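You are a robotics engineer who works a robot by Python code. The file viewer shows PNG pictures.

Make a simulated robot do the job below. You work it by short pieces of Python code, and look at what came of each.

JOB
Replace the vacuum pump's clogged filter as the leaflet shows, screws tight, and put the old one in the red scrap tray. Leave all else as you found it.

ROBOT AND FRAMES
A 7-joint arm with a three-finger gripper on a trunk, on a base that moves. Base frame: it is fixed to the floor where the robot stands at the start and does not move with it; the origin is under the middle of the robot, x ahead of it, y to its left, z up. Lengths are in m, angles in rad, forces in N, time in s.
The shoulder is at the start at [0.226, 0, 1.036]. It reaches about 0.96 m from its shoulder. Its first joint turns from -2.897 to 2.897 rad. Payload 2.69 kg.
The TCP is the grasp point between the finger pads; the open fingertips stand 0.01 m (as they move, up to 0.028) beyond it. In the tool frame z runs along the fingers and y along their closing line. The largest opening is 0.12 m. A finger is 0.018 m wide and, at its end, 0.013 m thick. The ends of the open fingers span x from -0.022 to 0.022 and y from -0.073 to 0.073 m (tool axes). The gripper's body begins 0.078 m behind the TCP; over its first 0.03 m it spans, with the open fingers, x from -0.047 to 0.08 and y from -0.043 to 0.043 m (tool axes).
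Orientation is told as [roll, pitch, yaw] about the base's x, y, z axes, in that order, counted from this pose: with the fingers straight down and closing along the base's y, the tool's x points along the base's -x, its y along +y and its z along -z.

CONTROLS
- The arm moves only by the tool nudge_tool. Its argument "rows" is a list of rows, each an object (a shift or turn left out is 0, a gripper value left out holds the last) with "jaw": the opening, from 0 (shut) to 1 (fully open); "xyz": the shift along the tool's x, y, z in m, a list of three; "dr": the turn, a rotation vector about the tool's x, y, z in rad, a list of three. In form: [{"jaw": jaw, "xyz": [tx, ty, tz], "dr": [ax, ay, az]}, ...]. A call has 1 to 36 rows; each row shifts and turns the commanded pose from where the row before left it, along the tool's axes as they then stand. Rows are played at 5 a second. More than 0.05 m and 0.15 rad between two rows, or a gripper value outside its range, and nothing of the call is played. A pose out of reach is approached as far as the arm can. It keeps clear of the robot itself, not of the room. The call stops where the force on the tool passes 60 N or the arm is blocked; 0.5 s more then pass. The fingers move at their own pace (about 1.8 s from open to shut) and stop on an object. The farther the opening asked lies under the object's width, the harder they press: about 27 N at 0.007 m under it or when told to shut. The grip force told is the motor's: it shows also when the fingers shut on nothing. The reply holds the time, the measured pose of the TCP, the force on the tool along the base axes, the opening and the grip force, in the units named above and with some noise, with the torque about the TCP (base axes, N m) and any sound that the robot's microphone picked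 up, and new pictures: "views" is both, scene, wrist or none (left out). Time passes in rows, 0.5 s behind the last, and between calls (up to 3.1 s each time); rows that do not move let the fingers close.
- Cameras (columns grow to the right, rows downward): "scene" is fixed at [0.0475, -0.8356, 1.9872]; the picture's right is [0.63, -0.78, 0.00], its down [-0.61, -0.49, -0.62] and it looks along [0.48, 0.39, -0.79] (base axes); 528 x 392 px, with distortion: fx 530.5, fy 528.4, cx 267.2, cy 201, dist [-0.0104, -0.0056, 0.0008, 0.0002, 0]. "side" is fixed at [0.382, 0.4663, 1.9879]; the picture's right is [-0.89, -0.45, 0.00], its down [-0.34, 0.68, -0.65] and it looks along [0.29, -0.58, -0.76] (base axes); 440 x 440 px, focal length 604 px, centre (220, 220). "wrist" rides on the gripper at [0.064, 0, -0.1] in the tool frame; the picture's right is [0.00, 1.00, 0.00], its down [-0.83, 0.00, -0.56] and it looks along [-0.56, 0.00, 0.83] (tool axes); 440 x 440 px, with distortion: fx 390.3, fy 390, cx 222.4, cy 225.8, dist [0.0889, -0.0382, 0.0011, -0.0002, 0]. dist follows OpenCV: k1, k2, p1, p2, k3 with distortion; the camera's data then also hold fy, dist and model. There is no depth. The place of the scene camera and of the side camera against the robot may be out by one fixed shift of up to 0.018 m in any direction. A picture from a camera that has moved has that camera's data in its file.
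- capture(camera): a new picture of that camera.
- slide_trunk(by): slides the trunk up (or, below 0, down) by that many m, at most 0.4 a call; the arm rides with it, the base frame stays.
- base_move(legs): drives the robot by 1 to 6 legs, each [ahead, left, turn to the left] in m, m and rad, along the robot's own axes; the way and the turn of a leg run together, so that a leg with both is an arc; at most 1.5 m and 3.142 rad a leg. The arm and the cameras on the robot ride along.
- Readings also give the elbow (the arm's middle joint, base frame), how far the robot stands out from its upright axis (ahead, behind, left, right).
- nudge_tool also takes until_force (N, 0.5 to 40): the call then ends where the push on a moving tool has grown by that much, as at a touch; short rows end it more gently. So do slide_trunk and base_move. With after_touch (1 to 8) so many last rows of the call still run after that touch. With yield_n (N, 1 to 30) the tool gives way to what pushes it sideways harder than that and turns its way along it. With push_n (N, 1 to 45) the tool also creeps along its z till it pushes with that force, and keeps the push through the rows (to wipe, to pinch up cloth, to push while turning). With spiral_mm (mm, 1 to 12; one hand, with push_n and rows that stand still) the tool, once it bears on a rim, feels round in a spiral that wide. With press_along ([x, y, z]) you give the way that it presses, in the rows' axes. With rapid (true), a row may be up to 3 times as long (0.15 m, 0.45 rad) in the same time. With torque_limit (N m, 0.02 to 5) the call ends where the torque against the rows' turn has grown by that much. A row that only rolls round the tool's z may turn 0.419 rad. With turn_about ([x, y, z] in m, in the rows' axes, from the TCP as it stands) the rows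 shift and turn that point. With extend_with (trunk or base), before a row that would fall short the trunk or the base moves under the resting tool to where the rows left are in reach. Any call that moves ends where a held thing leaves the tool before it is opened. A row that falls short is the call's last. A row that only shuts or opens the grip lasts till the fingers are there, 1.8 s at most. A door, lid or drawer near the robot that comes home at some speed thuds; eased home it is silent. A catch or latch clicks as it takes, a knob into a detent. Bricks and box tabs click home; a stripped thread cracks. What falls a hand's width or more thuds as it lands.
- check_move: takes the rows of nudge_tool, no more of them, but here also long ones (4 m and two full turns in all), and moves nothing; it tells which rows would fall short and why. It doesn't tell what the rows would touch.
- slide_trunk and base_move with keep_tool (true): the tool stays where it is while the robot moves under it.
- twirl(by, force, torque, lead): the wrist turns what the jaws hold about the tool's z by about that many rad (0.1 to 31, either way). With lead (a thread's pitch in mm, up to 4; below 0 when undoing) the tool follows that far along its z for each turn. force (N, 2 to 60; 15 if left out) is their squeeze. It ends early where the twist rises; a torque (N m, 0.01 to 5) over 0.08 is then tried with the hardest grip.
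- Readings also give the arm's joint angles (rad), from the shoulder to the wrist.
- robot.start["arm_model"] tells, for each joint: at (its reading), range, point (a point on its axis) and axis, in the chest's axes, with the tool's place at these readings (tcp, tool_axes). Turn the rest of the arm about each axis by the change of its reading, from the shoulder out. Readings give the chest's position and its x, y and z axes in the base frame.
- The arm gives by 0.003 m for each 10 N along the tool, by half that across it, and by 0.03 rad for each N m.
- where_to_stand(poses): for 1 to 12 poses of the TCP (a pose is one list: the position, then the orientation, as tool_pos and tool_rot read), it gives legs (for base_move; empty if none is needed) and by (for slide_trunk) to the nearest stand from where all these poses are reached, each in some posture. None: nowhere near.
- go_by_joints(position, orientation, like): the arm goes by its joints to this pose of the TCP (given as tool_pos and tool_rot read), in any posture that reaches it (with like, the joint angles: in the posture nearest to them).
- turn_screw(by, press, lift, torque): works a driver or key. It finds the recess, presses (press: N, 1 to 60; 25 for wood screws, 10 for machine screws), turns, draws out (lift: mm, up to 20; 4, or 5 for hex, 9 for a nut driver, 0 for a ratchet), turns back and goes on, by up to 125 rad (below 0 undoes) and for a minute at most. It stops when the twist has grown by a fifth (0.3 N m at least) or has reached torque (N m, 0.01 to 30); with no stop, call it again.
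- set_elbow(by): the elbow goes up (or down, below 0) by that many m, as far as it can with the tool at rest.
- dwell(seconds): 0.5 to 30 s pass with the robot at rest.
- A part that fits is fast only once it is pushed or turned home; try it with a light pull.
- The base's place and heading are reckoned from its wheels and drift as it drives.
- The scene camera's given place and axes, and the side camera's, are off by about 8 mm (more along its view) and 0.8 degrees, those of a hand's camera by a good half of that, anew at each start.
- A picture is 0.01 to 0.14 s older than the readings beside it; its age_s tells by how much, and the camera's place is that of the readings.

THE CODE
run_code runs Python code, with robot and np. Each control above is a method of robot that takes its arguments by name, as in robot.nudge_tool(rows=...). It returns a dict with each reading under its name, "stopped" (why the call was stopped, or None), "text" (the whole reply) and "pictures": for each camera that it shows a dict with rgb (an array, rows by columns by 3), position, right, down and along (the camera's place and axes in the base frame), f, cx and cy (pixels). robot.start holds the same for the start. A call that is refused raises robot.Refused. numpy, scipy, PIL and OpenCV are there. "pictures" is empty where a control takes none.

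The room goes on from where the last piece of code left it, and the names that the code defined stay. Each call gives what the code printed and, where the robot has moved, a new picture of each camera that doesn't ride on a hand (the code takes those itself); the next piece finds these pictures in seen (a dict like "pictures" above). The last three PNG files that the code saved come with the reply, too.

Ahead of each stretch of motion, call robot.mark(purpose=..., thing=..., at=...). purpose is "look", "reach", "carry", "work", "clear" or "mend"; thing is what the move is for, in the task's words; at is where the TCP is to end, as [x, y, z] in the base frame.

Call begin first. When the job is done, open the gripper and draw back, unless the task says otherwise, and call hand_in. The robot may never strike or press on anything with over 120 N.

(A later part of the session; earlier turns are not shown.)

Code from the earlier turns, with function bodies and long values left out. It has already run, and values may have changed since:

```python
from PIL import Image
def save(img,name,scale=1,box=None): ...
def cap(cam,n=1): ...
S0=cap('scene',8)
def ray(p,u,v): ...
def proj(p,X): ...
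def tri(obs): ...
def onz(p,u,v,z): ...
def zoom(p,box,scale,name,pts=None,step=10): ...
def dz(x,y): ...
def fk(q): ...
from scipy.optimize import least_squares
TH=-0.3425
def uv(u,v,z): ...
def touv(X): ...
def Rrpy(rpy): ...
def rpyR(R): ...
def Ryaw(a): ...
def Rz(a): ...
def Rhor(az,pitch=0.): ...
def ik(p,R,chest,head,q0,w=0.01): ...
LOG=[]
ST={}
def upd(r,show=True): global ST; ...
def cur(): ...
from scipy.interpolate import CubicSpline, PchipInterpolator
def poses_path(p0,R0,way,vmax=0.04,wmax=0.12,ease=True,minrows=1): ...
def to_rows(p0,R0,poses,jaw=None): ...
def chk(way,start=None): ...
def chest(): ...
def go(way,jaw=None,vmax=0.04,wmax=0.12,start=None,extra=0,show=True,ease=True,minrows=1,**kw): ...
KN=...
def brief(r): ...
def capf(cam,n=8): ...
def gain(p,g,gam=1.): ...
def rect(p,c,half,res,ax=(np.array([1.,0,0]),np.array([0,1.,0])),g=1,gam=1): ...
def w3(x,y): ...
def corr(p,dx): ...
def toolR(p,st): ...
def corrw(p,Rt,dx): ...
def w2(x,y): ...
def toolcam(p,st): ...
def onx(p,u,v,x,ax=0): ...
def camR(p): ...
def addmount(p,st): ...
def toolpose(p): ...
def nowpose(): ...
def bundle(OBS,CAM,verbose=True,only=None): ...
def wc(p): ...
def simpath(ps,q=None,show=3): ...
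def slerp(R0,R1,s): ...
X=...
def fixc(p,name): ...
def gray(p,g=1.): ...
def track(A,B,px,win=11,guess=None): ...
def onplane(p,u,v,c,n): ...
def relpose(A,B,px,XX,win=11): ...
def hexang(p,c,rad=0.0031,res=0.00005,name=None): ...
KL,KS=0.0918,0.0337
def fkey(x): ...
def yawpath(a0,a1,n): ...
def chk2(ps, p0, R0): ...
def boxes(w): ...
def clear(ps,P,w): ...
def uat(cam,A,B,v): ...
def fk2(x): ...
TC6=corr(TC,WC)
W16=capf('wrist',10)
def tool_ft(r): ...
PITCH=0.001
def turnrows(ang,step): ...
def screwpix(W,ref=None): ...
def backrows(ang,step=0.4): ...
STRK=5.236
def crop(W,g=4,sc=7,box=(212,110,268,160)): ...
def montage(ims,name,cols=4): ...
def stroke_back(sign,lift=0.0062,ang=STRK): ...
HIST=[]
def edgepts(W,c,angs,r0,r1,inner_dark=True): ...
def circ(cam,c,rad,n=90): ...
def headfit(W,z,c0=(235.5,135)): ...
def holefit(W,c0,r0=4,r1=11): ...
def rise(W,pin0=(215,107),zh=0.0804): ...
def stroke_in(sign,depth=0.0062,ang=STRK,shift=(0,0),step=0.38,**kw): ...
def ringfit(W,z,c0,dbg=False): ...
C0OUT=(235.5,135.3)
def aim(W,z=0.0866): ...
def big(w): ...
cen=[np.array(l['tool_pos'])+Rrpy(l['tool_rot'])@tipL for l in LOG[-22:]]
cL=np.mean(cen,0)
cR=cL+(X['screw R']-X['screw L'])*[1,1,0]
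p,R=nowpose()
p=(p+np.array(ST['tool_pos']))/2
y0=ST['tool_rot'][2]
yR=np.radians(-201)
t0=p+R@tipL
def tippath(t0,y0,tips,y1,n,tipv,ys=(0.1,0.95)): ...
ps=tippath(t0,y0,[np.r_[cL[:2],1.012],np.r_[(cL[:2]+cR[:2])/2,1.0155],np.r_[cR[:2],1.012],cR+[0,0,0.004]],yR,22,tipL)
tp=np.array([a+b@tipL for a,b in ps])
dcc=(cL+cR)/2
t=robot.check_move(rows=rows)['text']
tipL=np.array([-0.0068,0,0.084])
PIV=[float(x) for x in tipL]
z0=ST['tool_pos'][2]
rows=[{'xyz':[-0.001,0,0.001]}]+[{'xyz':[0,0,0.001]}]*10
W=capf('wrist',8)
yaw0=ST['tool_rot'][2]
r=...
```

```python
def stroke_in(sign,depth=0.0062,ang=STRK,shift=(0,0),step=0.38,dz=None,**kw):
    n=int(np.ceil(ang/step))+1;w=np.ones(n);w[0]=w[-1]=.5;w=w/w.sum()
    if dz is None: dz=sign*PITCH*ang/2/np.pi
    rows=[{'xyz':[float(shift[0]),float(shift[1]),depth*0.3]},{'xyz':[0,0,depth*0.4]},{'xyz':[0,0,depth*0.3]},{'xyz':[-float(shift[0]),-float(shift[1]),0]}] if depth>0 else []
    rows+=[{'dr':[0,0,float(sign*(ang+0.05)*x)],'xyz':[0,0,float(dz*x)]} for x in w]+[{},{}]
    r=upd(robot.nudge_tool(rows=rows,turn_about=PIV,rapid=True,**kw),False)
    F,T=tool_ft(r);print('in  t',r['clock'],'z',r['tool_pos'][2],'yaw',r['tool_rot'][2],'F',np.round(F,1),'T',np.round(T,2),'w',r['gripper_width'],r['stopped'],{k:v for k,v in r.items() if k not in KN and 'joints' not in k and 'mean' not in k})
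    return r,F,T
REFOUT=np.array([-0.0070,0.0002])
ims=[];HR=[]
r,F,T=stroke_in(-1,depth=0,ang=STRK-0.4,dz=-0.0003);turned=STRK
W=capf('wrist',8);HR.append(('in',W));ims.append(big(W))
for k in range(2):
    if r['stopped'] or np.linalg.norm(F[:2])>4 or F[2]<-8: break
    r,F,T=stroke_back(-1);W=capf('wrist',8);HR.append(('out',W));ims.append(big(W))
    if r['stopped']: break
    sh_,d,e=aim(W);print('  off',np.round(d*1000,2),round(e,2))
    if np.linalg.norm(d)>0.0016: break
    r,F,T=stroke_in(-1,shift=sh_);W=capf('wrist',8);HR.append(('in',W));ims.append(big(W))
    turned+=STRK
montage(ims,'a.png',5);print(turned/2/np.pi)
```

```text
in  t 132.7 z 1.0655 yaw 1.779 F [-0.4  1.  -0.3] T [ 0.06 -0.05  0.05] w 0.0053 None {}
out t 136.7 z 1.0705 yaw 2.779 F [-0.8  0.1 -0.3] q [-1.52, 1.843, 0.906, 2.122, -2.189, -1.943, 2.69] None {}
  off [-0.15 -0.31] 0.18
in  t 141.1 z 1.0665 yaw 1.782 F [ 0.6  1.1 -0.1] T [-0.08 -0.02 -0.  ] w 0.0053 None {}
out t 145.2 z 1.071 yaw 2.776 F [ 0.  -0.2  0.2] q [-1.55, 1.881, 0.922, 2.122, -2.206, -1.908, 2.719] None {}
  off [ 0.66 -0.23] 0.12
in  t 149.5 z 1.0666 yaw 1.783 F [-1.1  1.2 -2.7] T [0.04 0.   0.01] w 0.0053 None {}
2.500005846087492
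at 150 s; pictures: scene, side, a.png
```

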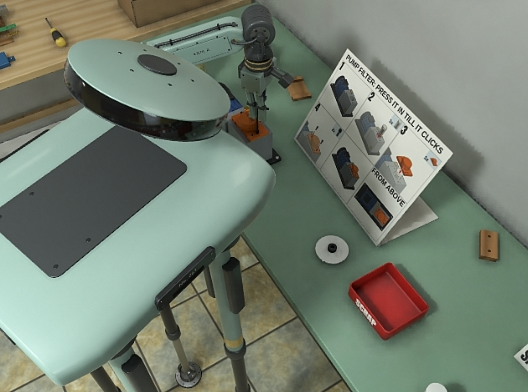

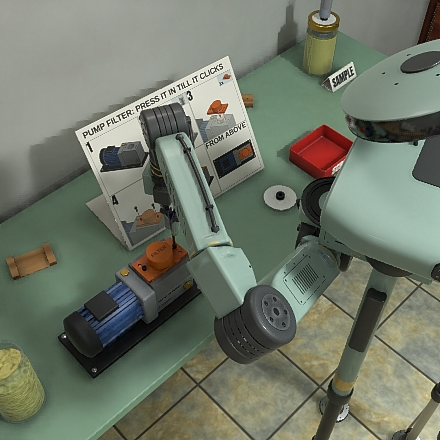

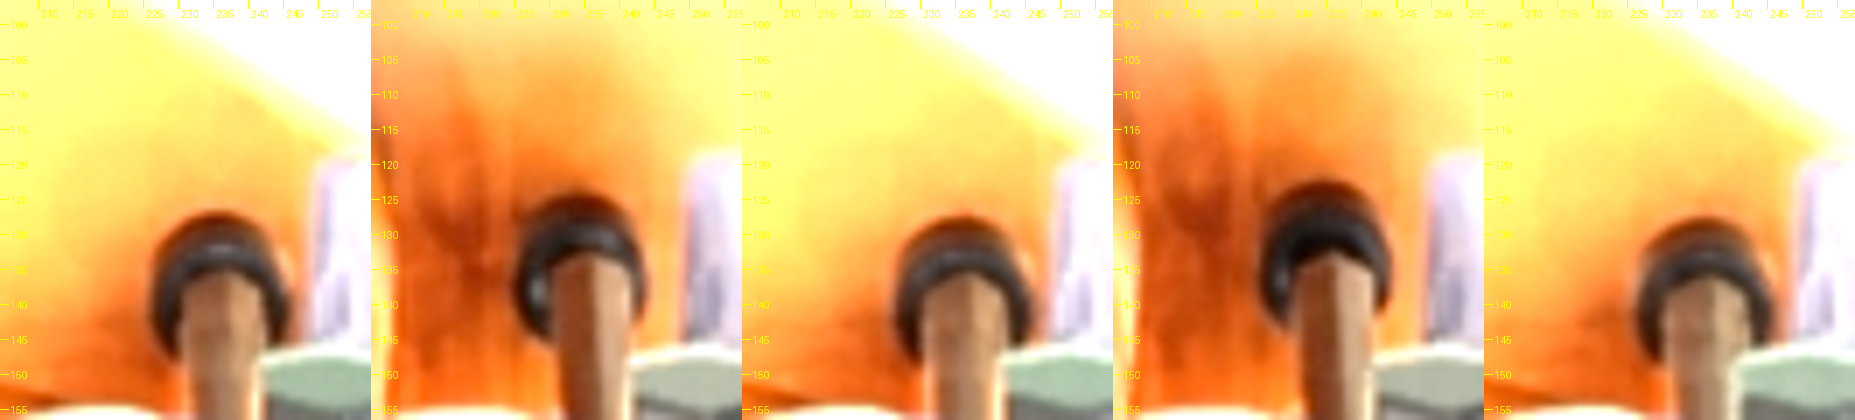

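```python
ims=[]
for dz_ in (-0.0009,-0.0009,-0.0003):
    if r['stopped'] or np.linalg.norm(F[:2])>4 or F[2]<-8: break
    r,F,T=stroke_back(-1);W=capf('wrist',8);HR.append(('out',W));ims.append(big(W))
    if r['stopped']: break
    sh_,d,e=aim(W);print('  off',np.round(d*1000,2),round(e,2))
    if np.linalg.norm(d)>0.0016: break
    r,F,T=stroke_in(-1,shift=sh_,dz=dz_);W=capf('wrist',8);HR.append(('in',W));ims.append(big(W))
    turned+=STRK
montage(ims,'a.png',3);print(turned/2/np.pi)
S5=capf('scene',10)
Image.fromarray(np.hstack([np.array(zoom(gain(S5,1.5),(238,112,278,147),16,None,step=5)),np.array(zoom(S0,(238,112,278,147),16,None,step=5))])).save('b.png')
```

```text
out t 153.6 z 1.072 yaw 2.775 F [-0.7 -0.5  0.2] q [-1.536, 1.874, 0.915, 2.112, -2.204, -1.923, 2.714] None {}
  off [-0.34  0.34] 0.07
in  t 157.9 z 1.0674 yaw 1.783 F [-1.1  0.7 -0.2] T [-0.03 -0.02  0.  ] w 0.0053 None {}
out t 162.1 z 1.0746 yaw 2.776 F [-0.   0.4 -0.1] q [-1.508, 1.841, 0.895, 2.108, -2.19, -1.96, 2.684] None {}
  off [-0.56  0.24] 0.14
in  t 166.6 z 1.0692 yaw 1.779 F [-0.3 -0.2  0.2] T [-0.02  0.06 -0.  ] w 0.0053 None {}
out t 170.6 z 1.0748 yaw 2.774 F [0.  0.6 1. ] q [-1.543, 1.883, 0.915, 2.11, -2.208, -1.916, 2.721] None {}
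  off [ 1.98 -0.33] 0.29
4.16667641014582
at 171 s; pictures: scene, side, a.png, b.png
```

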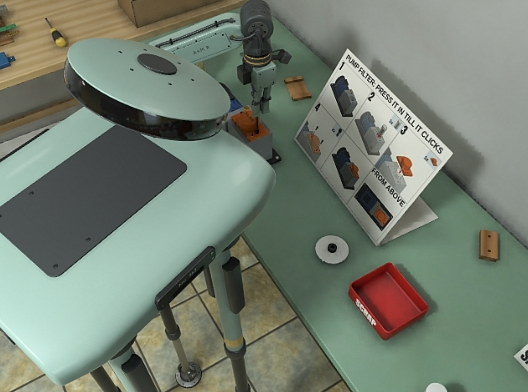

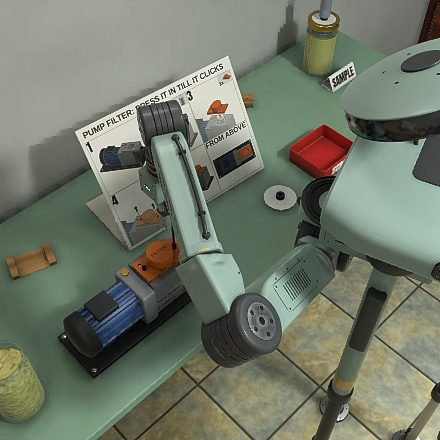

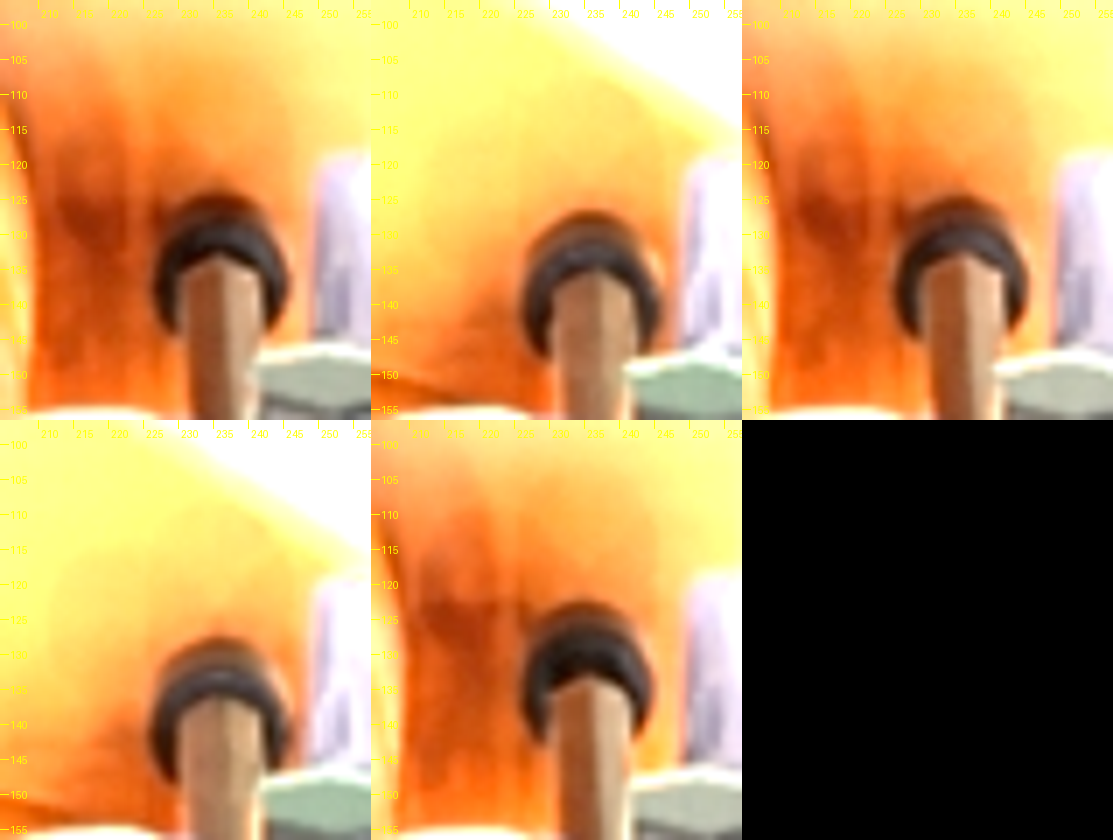

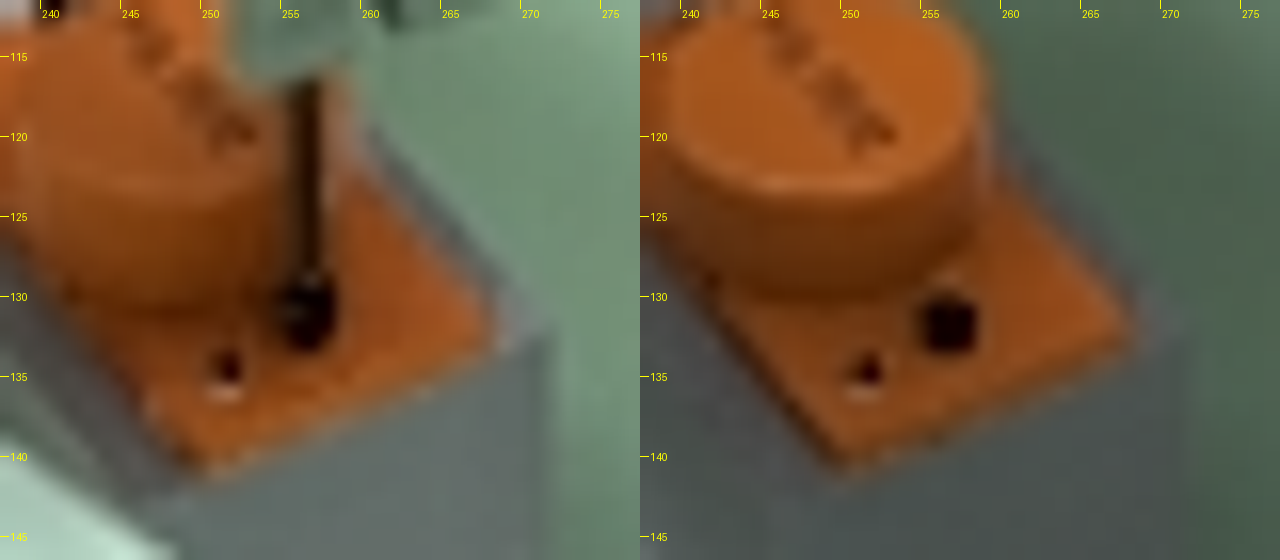

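```python
ims=[]
r,F,T=stroke_in(-1,shift=(0.0007,-0.0002),dz=-0.0003);W=capf('wrist',8);HR.append(('in',W));ims.append(big(W));turned+=STRK
if not(r['stopped'] or np.linalg.norm(F[:2])>4 or F[2]<-8):
    r,F,T=stroke_back(-1);W=capf('wrist',8);HR.append(('out',W));ims.append(big(W))
    print(aim(W))
montage(ims,'a.png',2);print(turned/2/np.pi)
```

```text
in  t 174.9 z 1.07 yaw 1.777 F [-0.2  1.  -8.2] T [-0.01  0.04  0.05] w 0.0053 None {}
5.000011692174984
at 175 s; pictures: scene, side, a.png
```

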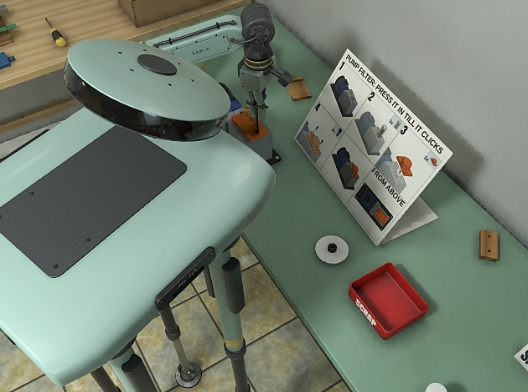

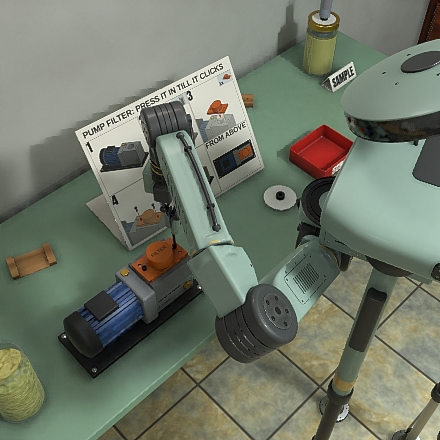

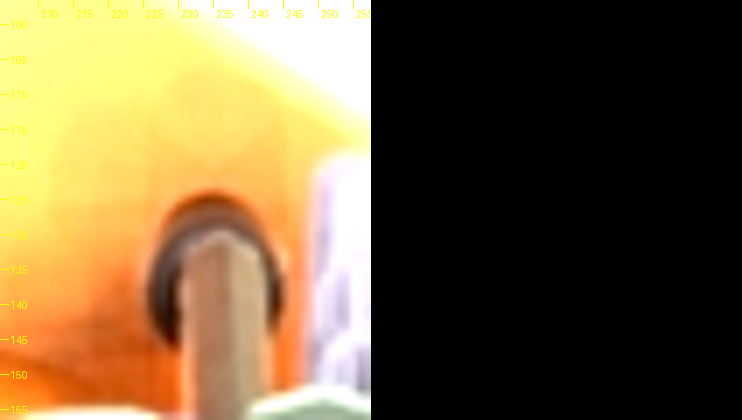

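```python
W20=capf('wrist',12)
Image.fromarray(np.hstack([np.array(zoom(gain(w,4,0.8),(210,115,280,275),7,None,step=5)) for w in (W16,HR[-3][1],W20)])).save('a.png')
```

```text
at 175 s; pictures: a.png
```

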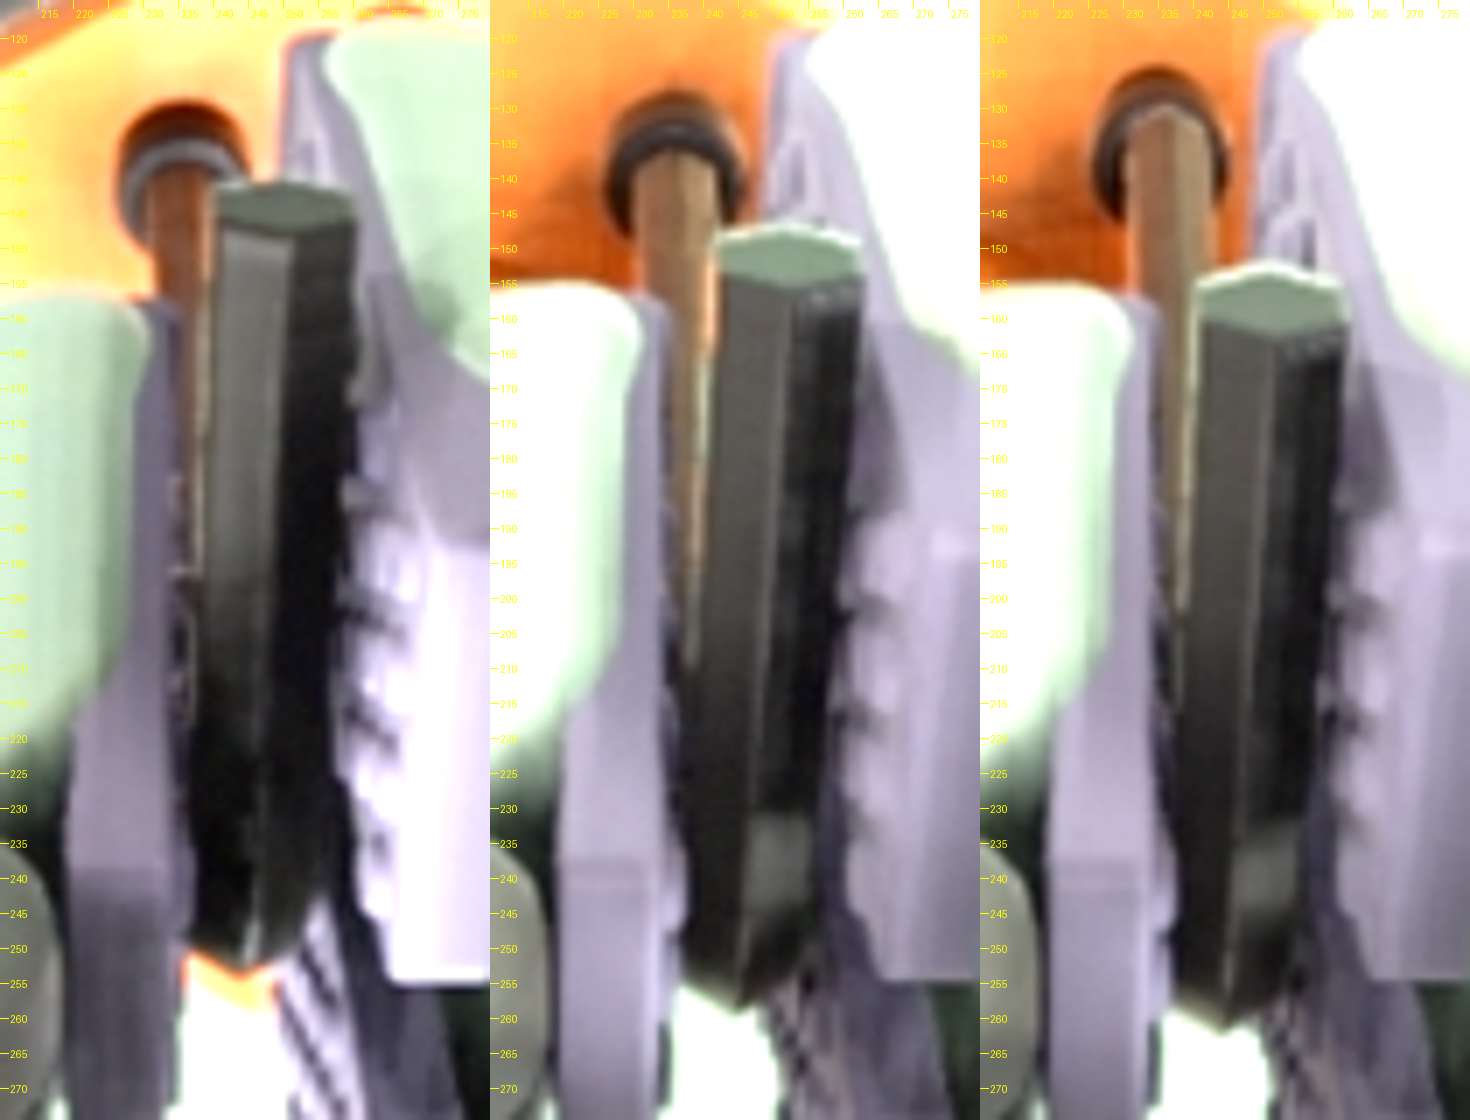

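```python
def keyfeat(x,sgn=1):
    """x: tip x, tip z, lean (tip toward +x). short leg toward sgn*x"""
    t=np.array([x[0],0,x[1]]);a=np.array([-np.sin(x[2]),0,-np.cos(x[2])]);b=sgn*np.array([np.cos(x[2]),0,-np.sin(x[2])])
    c=t+a*(KL-0.008)+b*0.008;ang=np.linspace(0,np.pi/2,40)
    arc=c+0.0109*(np.outer(np.cos(ang),-b)+np.outer(np.sin(ang),a))
    pa=proj(TC6,arc)[:,1]
    return np.array([proj(TC6,t+a*KL+b*KS)[0,1],pa.max() if sgn>0 else pa.min(),proj(TC6,t)[0,1]])
f0=keyfeat([-0.0065,0.084,0]);print(f0)
bias=np.array([143.8,254.3,137.3])-f0
for o in([150.7,259.5,138],[157.3,262.3,135.0]):
    s=least_squares(lambda x:keyfeat(x)+bias-np.array(o),[-0.0065,0.084,0],x_scale=[1e-3,1e-3,1e-2]);print(s.x,np.linalg.svd(s.jac*[1e-3,1e-3,1e-2])[1])
print(ringfit(W20,0.083,(235,137)))
```

```text
[143.5328 253.6687 137.3467]
[-0.0065  0.083   0.0129] [7.4756 1.4834 0.7884]
[-0.0051  0.0833  0.0428] [7.4057 1.4886 0.7784]
(array([-0.0052, -0.0003,  0.083 ]), array([234.7874, 135.4549]), np.float64(0.49666236922534646), np.float64(4.323986761482952))
at 175 s; pictures: none, as the robot has not moved
```

```python
robot.mark(purpose='mend',thing='hex key into the right cover screw',at=[0.815,-0.182,1.074])
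rows=[{'dr':[0,0,0.05],'xyz':[0,0,-0.003]},{'xyz':[0,0,-0.0032]},{'xyz':[-0.0014,0,0]}]+backrows(STRK)+[{}]
tipL=np.array([-0.0053,0,0.0833]);PIV=[float(x) for x in tipL]
r=upd(robot.nudge_tool(rows=rows,turn_about=PIV,rapid=True),False);brief(r)
W=capf('wrist',16);HR.append(('out',W))
zoom(gain(W,6,0.8),(210,110,265,165),16,'a.png',step=5)
```

```text
t 178.9 pos [0.816, -0.1813, 1.0741] rot [0.0, 0.003, 2.773] F [0.1, -0.2, -0.3] T [0.0, 0.0, 0.0] w 0.0053 g 25.3
  q [-1.539, 1.868, 0.908, 2.117, -2.204, -1.927, 2.714] elbow [0.5641, 0.0343, 1.1638] chest [0.4277, -0.3015, 1.0371] stopped None {"joints allow a turn about the tool's z of": [0.349, -0.349]}
at 179 s; pictures: scene, side, a.png
```

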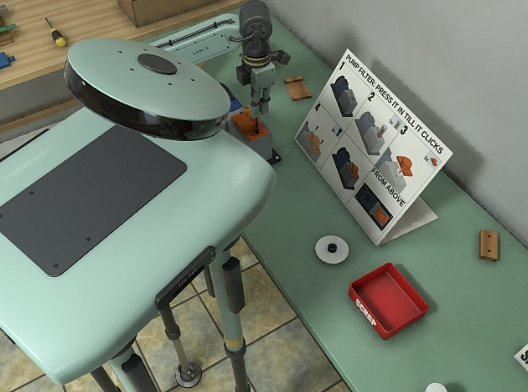

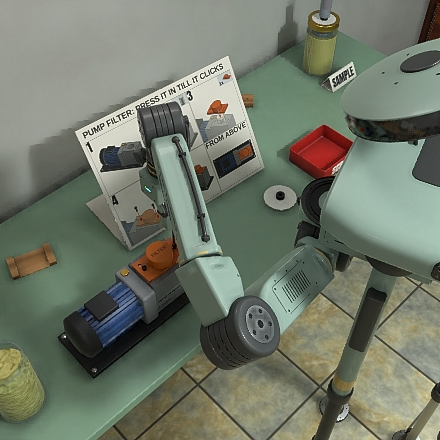

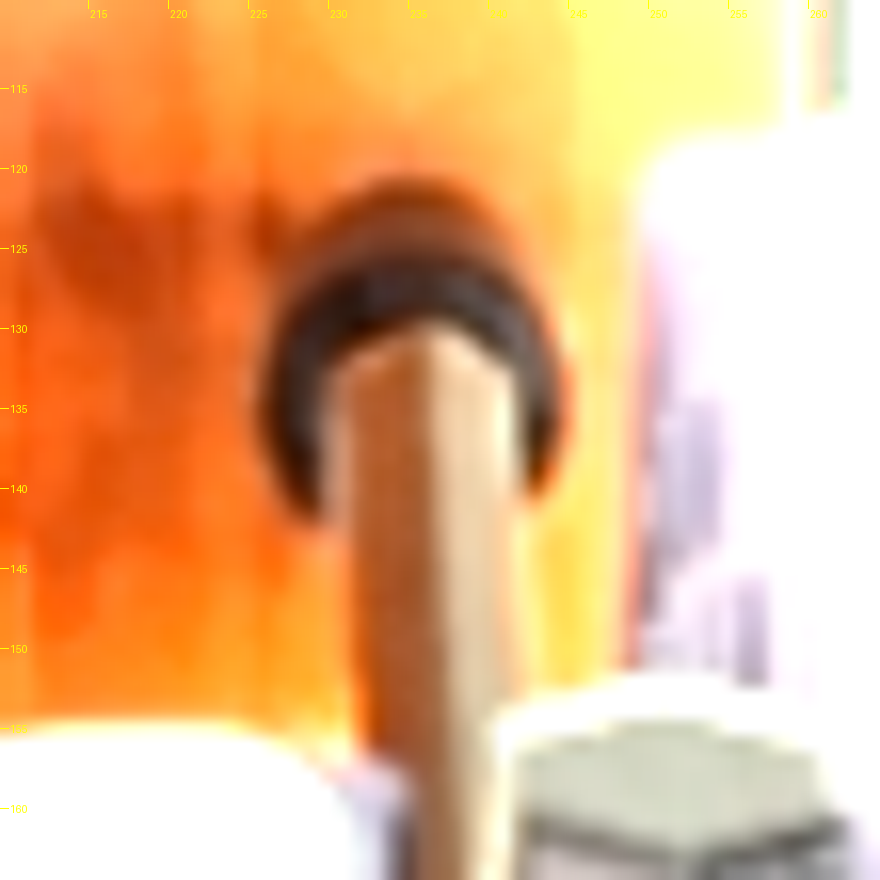

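```python
z0=ST['tool_pos'][2]
rows=[{'xyz':[-0.0008,-0.0003,0.001]}]+[{'xyz':[0,0,0.001]}]*9
r=upd(robot.nudge_tool(rows=rows,until_force=4.0),False);brief(r);print(tool_ft(r),z0-r['tool_pos'][2])
W=capf('wrist',12)
zoom(gain(W,6,0.8),(210,110,265,165),12,'a.png',step=5)
```

```text
t 181.5 pos [0.8151, -0.1801, 1.0692] rot [0.0, 0.002, 2.776] F [0.2, -0.1, -1.3] T [0.01, 0.02, -0.03] w 0.0053 g 25.4
  q [-1.541, 1.855, 0.913, 2.129, -2.194, -1.925, 2.705] elbow [0.5641, 0.0356, 1.1569] chest [0.4274, -0.3016, 1.0371] stopped stopped in row 10: the force on the tool changed by as much as was asked; the commanded pose now lies on the row's line, as far along as the tool got {"joints allow a turn about the tool's z of": [0.349, -0.349], 'stopped in row 10': "the force on the tool changed by as much as was asked; the commanded pose now lies on the row's line, as far along as the tool got"}
(array([0.2199, 0.0219, 1.3004]), array([ 0.004 , -0.0475,  0.0301])) 0.0049000000000001265
at 182 s; pictures: scene, side, a.png
```

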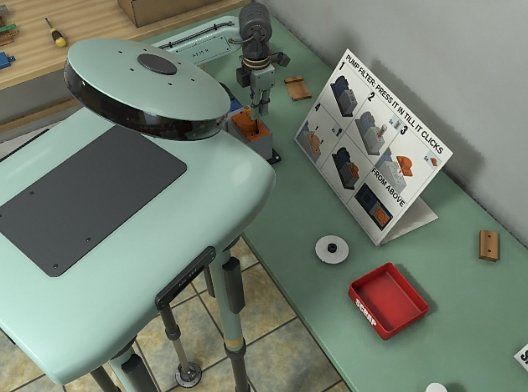

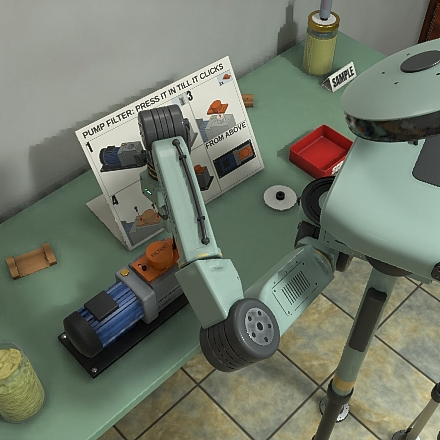

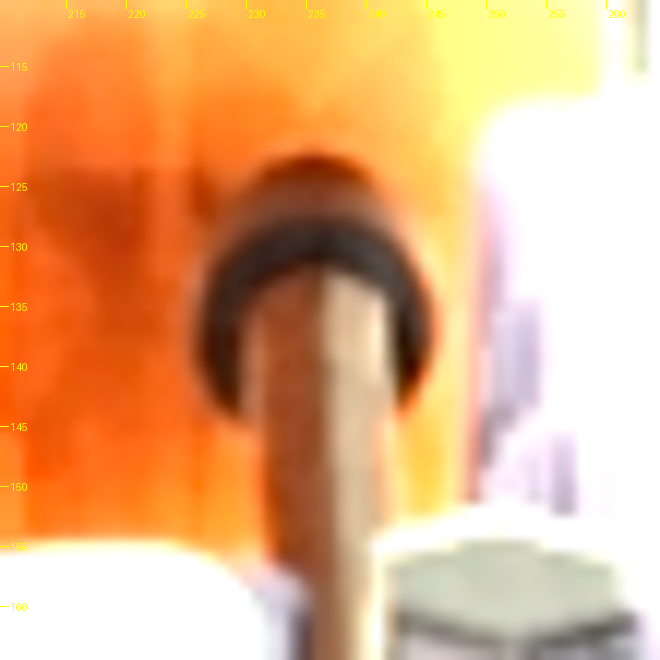

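```python
robot.mark(purpose='work',thing='right cover screw (undo)',at=[0.812,-0.182,1.069])
ims=[]
r,F,T=stroke_in(-1,depth=0,dz=0.0005);W=capf('wrist',8);HR.append(('in',W));ims.append(big(W))
if not(r['stopped'] or np.linalg.norm(F[:2])>4 or F[2]<-8):
    r,F,T=stroke_back(-1);W=capf('wrist',16);HR.append(('out',W));ims.append(big(W))
montage(ims,'a.png',2)
zoom(gain(W,6,0.8),(210,110,265,165),16,'b.png',step=5)
```

```text
in  t 185.4 z 1.0683 yaw 1.777 F [0.2 0.6 0.4] T [0.05 0.01 0.02] w 0.0053 None {}
out t 189.7 z 1.0756 yaw 2.778 F [ 0.3 -0.  -1. ] q [-1.55, 1.88, 0.918, 2.117, -2.206, -1.913, 2.723] None {}
at 190 s; pictures: scene, side, a.png, b.png
```

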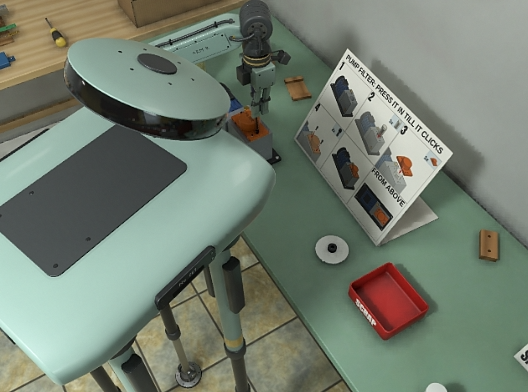

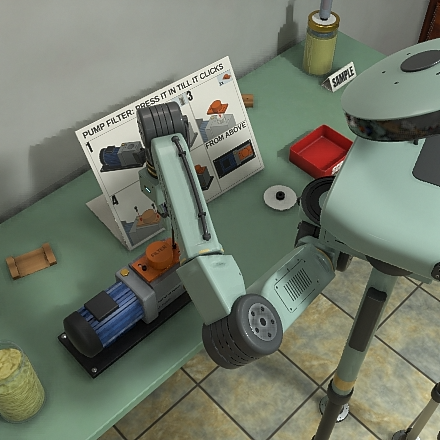

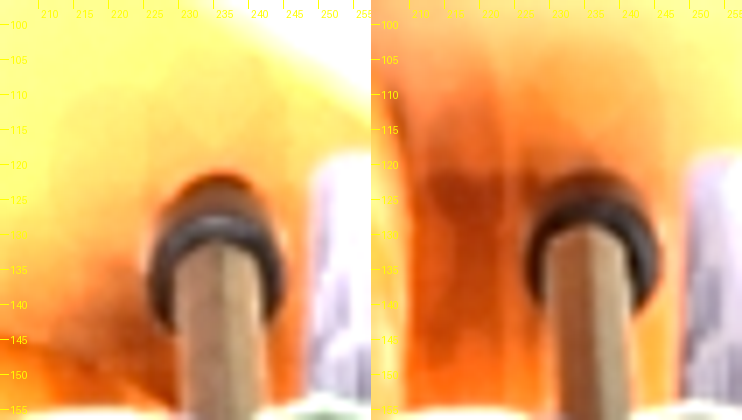

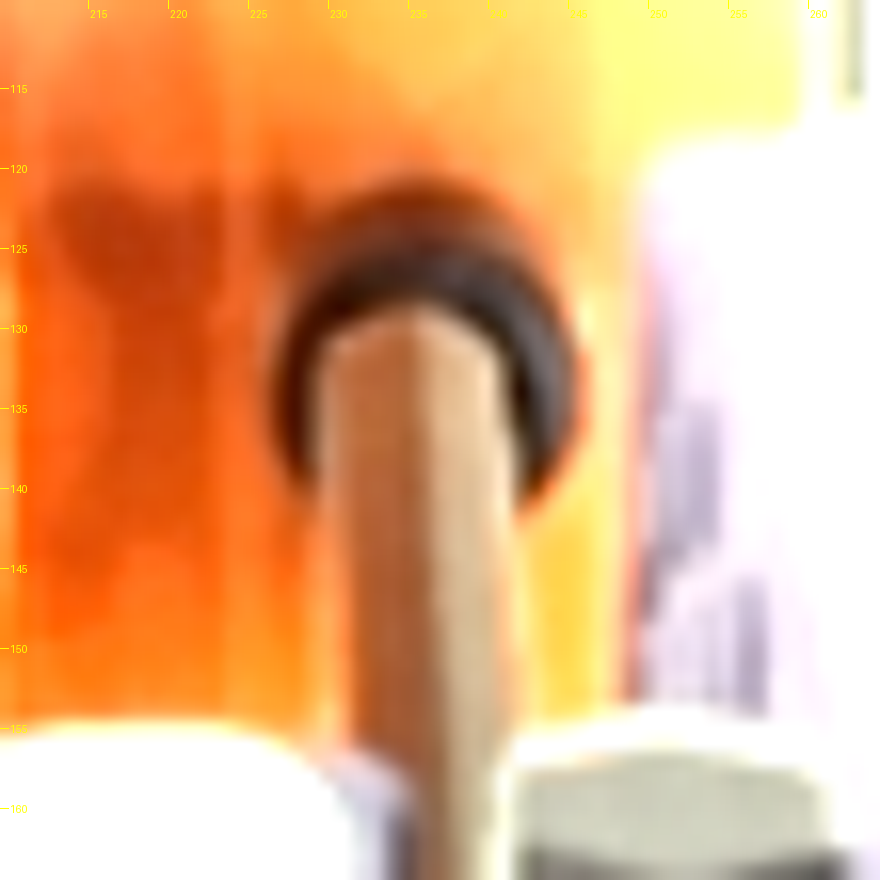

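```python
outs=[w for n,w in HR if n=='out']
montage([np.array(zoom(gain(w,2.5,0.8),(150,30,320,165),4,None,step=10)) for w in outs[-4:]],'a.png',2)
```

```text
at 190 s; pictures: a.png
```

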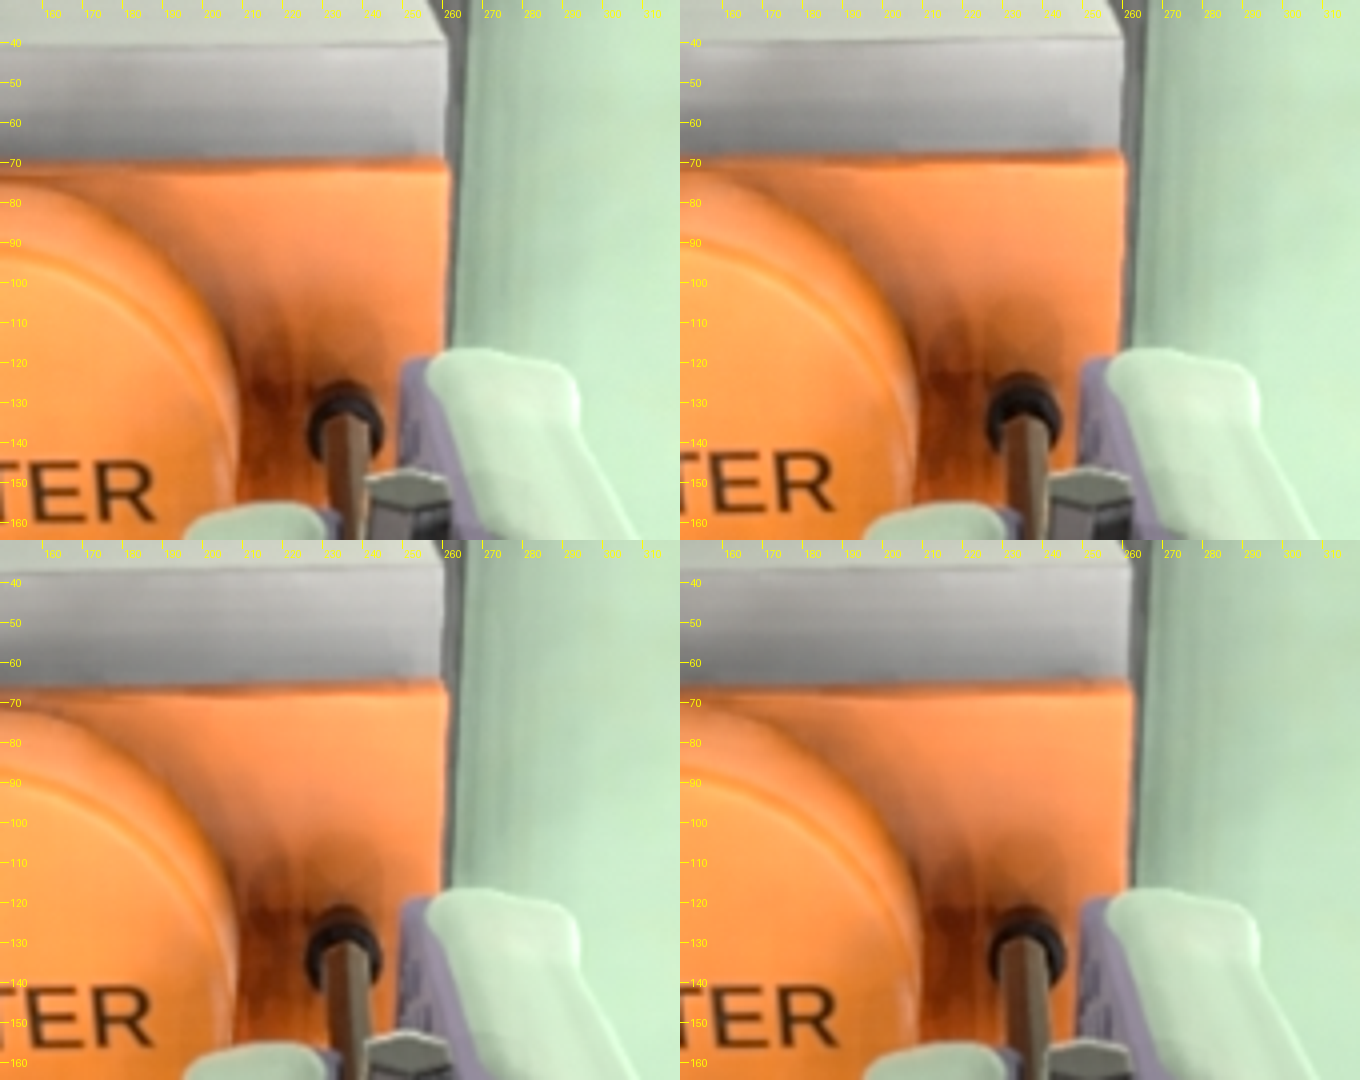

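```python
LF=np.array([X[k] for k in('leaflet TL','leaflet TR','leaflet BR','leaflet BL')])
gg=np.linspace(0,1,25);LEAF=np.array([(1-a)*((1-b)*LF[0]+b*LF[1])+a*((1-b)*LF[3]+b*LF[2]) for a in gg for b in np.linspace(0,1,40)])
def segd(P,a,b):
    t=np.clip(((P-a)@(b-a))/((b-a)@(b-a)),0,1);return np.linalg.norm(P-a-t[:,None]*(b-a),axis=1).min()
def armclear(q,P=LEAF):
    ch,hd=chest();J=fk(np.array(q))[2]@Rz(hd).T+ch
    return round(min(segd(P,J[1],J[3]),segd(P,J[3],J[4]),segd(P,J[4],J[5]),segd(P,J[5],J[6]))-0.055,3)
def simpath(ps,q=None,show=3):
    ch,hd=chest();q=np.array(ST['joint angles']) if q is None else q
    for i,(p,R) in enumerate(ps):
        q,e=ik(p,R,ch,hd,q,0.05)
        if i%show==0 or i==len(ps)-1:
            P=fk(q)[2];print(i,np.round(q,2),round(e,3),'elb',np.round(touv(Rz(hd)@P[3]+ch),3),'tcp',np.round(touv(p),3),'clr',armclear(q))
    return q
hole=np.array([0.9324,-0.8067,0.878]);print(touv(hole),touv(LF[1]))
p,R=nowpose();y0=ST['tool_rot'][2]-2*np.pi
yP=TH+np.radians(120)-np.pi
way=[(p+[0,0,0.012],R),(uv(0.86,-0.08,1.088),Ryaw(y0+0.5)),(uv(0.88,-0.33,1.07),Ryaw(y0+1.2)),(uv(1.0,-0.47,1.04),Ryaw(yP-0.2)),(hole+[0,0,0.04+0.084],Ryaw(yP))]
ps=poses_path(p,R,way);print(len(ps),clear(ps,LEAF,0.006))
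simpath(ps,show=2);print(robot.check_move(rows=to_rows(p,R,ps))['text'])
```

```text
[ 1.1492 -0.4467  0.878 ] [ 1.081  -0.2998  1.1257]
23 [170 164 156 149 143 138 136 136 134 130 124 116 112 112 116 109 105 103  92  72  60  54  56]
0 [-1.55  1.9   0.9   2.09 -2.23 -1.93  2.71] 0.0 elb [0.518 0.217 1.176] tcp [0.829 0.104 1.086] clr 0.251
2 [-1.52  2.04  0.89  2.16 -2.35 -1.79  2.38] 0.0 elb [0.532 0.198 1.22 ] tcp [0.841 0.04  1.088] clr 0.238
4 [-1.41  2.16  0.87  2.2  -2.45 -1.68  2.04] 0.0 elb [0.572 0.179 1.258] tcp [ 0.854 -0.038  1.088] clr 0.221
6 [-1.11  2.16  0.87  2.2  -2.45 -1.68  1.55] 0.001 elb [0.657 0.174 1.258] tcp [ 0.863 -0.117  1.087] clr 0.208
8 [-0.79  2.16  0.92  2.17 -2.42 -1.67  1.06] 0.001 elb [0.745 0.14  1.257] tcp [ 0.865 -0.195  1.083] clr 0.199
10 [-0.46  2.16  1.02  2.1  -2.35 -1.66  0.64] 0.0 elb [0.819 0.08  1.254] tcp [ 0.869 -0.274  1.076] clr 0.188
12 [-0.19  2.16  1.17  1.96 -2.27 -1.66  0.32] 0.0 elb [0.865 0.012 1.251] tcp [ 0.886 -0.345  1.068] clr 0.172
14 [ 0.03  2.16  1.33  1.77 -2.2  -1.65  0.11] 0.0 elb [ 0.888 -0.049  1.246] tcp [ 0.922 -0.406  1.06 ] clr 0.161
16 [ 0.21  2.16  1.49  1.56 -2.16 -1.64 -0.03] 0.0 elb [ 0.898 -0.1    1.239] tcp [ 0.966 -0.453  1.05 ] clr 0.143
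18 [ 0.31  2.12  1.61  1.37 -2.12 -1.65 -0.13] 0.0 elb [ 0.906 -0.131  1.225] tcp [ 1.018 -0.472  1.035] clr 0.112
20 [ 0.37  2.05  1.69  1.13 -2.05 -1.67 -0.04] 0.0 elb [ 0.918 -0.151  1.199] tcp [ 1.094 -0.463  1.016] clr 0.068
22 [ 0.43  1.99  1.75  0.91 -2.01 -1.69  0.07] 0.0 elb [ 0.925 -0.169  1.179] tcp [ 1.149 -0.447  1.002] clr 0.04
every row is in reach
at 190 s; pictures: scene, side
```

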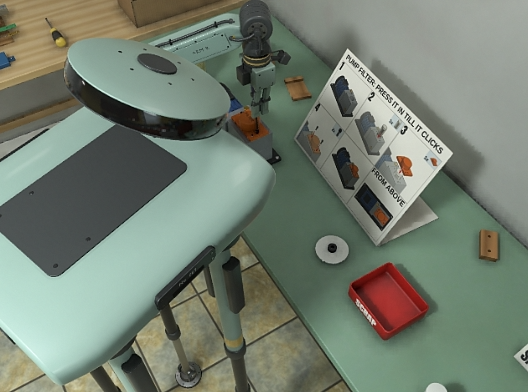

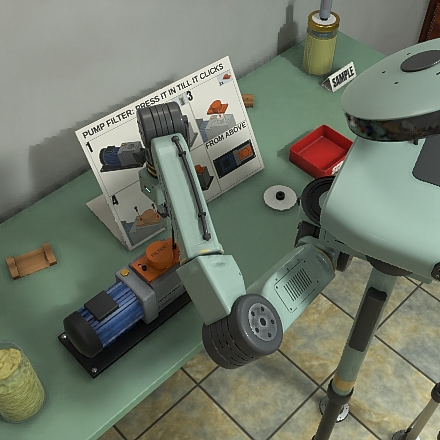

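```python
robot.mark(purpose='carry',thing='hex key to the wooden block',at=[0.9324,-0.8067,0.95])
way=way[:3]+[(uv(0.98,-0.46,1.045),Ryaw(yP-0.2)),(uv(1.06,-0.465,1.025),Ryaw(yP))]
r=go(way,start=(p,R));print(armclear(r['joint angles']))
W21=capf('wrist',8);addmount(W21,ST)
zoom(gain(W21,1.3),(0,0,440,440),2,'a.png',step=50,pts=proj(wc(W21),[hole,X['block h1']]))
```

```text
t 194.4 pos [0.8408, -0.7956, 1.0244] rot [0.003, -0.001, -1.39] F [-0.5, -0.6, -0.2] T [-0.01, -0.04, -0.02] w 0.0053 g 24.7
  q [0.33, 1.979, 1.506, 1.25, -1.941, -1.752, -0.236] elbow [0.826, -0.4422, 1.1813] chest [0.426, -0.3033, 1.038] stopped None {"joints allow a turn about the tool's z of": [3.142, -2.793]}
  err [-1.5 -1.6 -0.6] mm [-0.0004 -0.0031 -0.0003] 21 rows
0.071
at 194 s; pictures: scene, side, a.png
```

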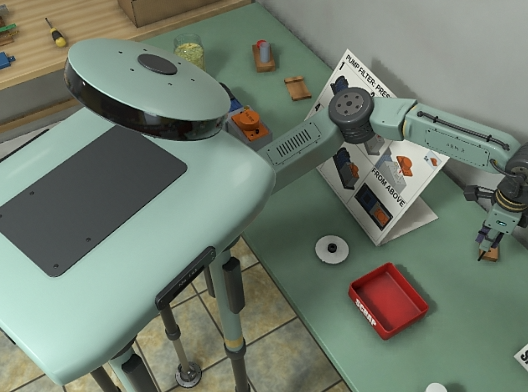

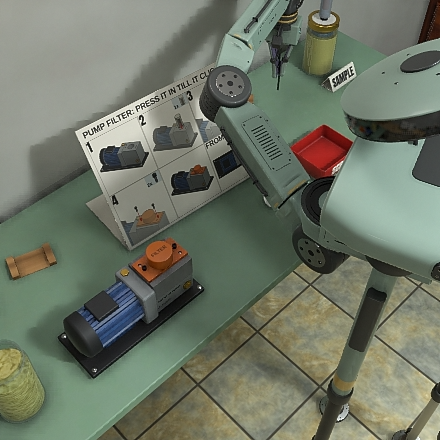

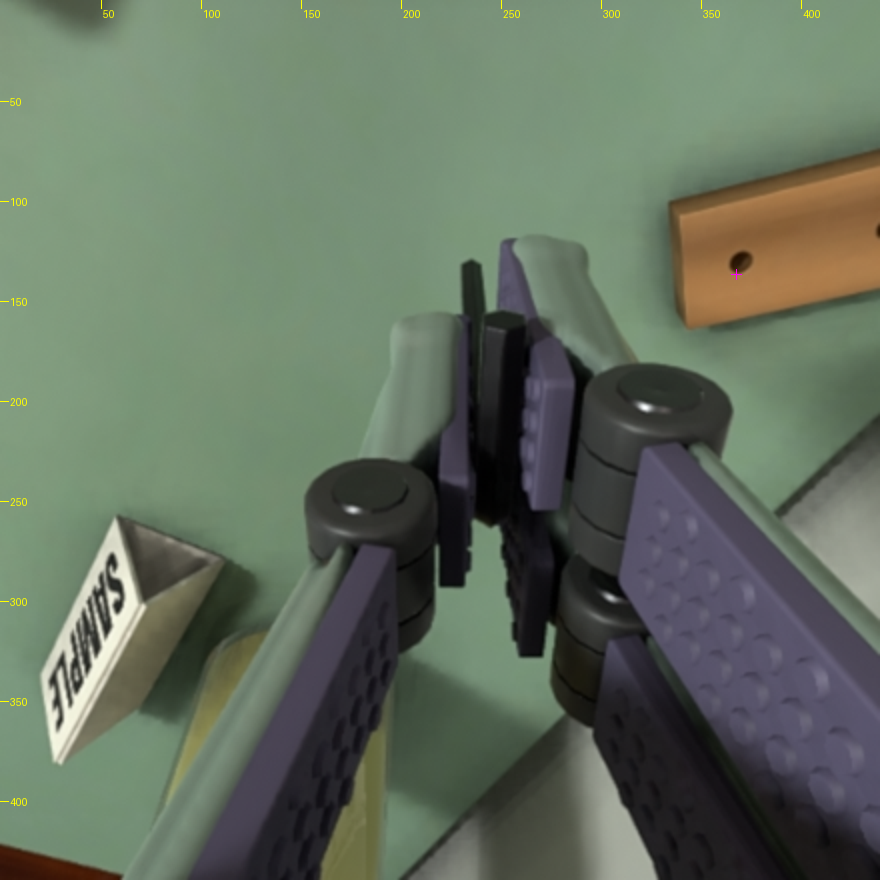

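```python
hole=onz(wc(W21),369.8,130,0.877);print(hole,touv(hole))
p,R=nowpose()
simpath(poses_path(p,R,[(hole+[0,0,0.03+0.084],R),(hole+[0,0,0.07],R)]),show=9)
r=upd(robot.set_elbow(by=0.07),False);brief(r);print(armclear(r['joint angles']))
p,R=nowpose()
simpath(poses_path(p,R,[(hole+[0,0,0.03+0.084],R),(hole+[0,0,0.07],R)]),show=1)
```

```text
[ 0.9322 -0.8025  0.877 ] [ 1.1476 -0.4428  0.877 ]
0 [ 0.33  1.97  1.52  1.2  -1.93 -1.76 -0.19] 0.0 elb [ 0.928 -0.14   1.18 ] tcp [ 1.076 -0.461  1.024] clr 0.064
4 [ 0.36  1.85  1.61  1.04 -1.83 -1.68 -0.01] 0.0 elb [ 0.943 -0.148  1.135] tcp [ 1.148 -0.443  0.947] clr -0.014
t 195.2 pos [0.8413, -0.7956, 1.0263] rot [0.002, 0.001, -1.391] F [-0.4, -0.4, -0.4] T [-0.02, -0.01, -0.04] w 0.0053 g 25.9
  q [0.346, 2.155, 1.761, 1.246, -2.18, -1.597, -0.148] elbow [0.8004, -0.4366, 1.2298] chest [0.4258, -0.3033, 1.038] stopped None {'out of reach, approached as far as the arm can': 'row 1'}
0.1
0 [ 0.35  2.14  1.77  1.2  -2.17 -1.61 -0.11] 0.0 elb [ 0.904 -0.145  1.226] tcp [ 1.076 -0.461  1.025] clr 0.092
1 [ 0.38  2.1   1.8   1.07 -2.14 -1.63 -0.01] 0.0 elb [ 0.911 -0.154  1.212] tcp [ 1.112 -0.452  1.019] clr 0.073
2 [ 0.41  2.05  1.84  0.96 -2.1  -1.64  0.07] 0.0 elb [ 0.919 -0.163  1.194] tcp [ 1.143 -0.444  1.001] clr 0.049
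3 [ 0.39  2.01  1.85  1.01 -2.08 -1.58  0.05] 0.0 elb [ 0.926 -0.158  1.181] tcp [ 1.148 -0.443  0.966] clr 0.022
4 [ 0.38  1.99  1.86  1.04 -2.07 -1.55  0.04] 0.0 elb [ 0.929 -0.155  1.174] tcp [ 1.148 -0.443  0.947] clr 0.009
at 195 s; pictures: scene, side
```

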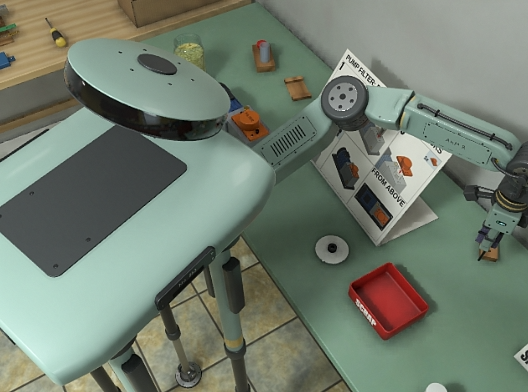

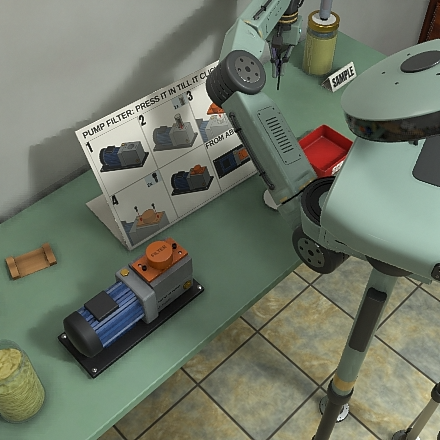

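```python
tipL=np.array([-0.0046,-0.0002,0.0833])
tgt=hole+[0,0,0.028]-R@tipL
r=go([(np.r_[(p[:2]+tgt[:2])/2,1.018],R),(tgt,Ryaw(yP))],start=(p,R));print(armclear(r['joint angles']))
r=upd(robot.set_elbow(by=0.06),False);brief(r);print(armclear(r['joint angles']))
W22=capf('wrist',10);addmount(W22,ST)
zoom(gain(W22,2),(170,50,310,180),8,'a.png',step=5,pts=proj(wc(W22),[hole]))
```

```text
t 196.4 pos [0.9319, -0.7985, 0.9869] rot [-0.005, 0.002, -1.39] F [-0.6, 0.1, -0.4] T [-0.03, 0.01, -0.01] w 0.0053 g 25.2
  q [0.375, 1.948, 1.677, 0.983, -1.95, -1.695, 0.033] elbow [0.8276, -0.4571, 1.1679] chest [0.4261, -0.3034, 1.0375] stopped None {"joints allow a turn about the tool's z of": [2.967, -3.142]}
  err [ 0.5 -0.6 -1.4] mm [ 0.0011  0.0053 -0.0003] 4 rows
0.025
t 197.5 pos [0.9314, -0.7983, 0.9872] rot [-0.004, 0.002, -1.389] F [-0.1, 0.3, -0.2] T [-0.02, 0.0, -0.04] w 0.0053 g 26.1
  q [0.454, 2.154, 2.126, 0.988, -2.354, -1.51, 0.148] elbow [0.7939, -0.4655, 1.2203] chest [0.4265, -0.3025, 1.0396] stopped None {}
0.058
at 198 s; pictures: scene, side, a.png
```

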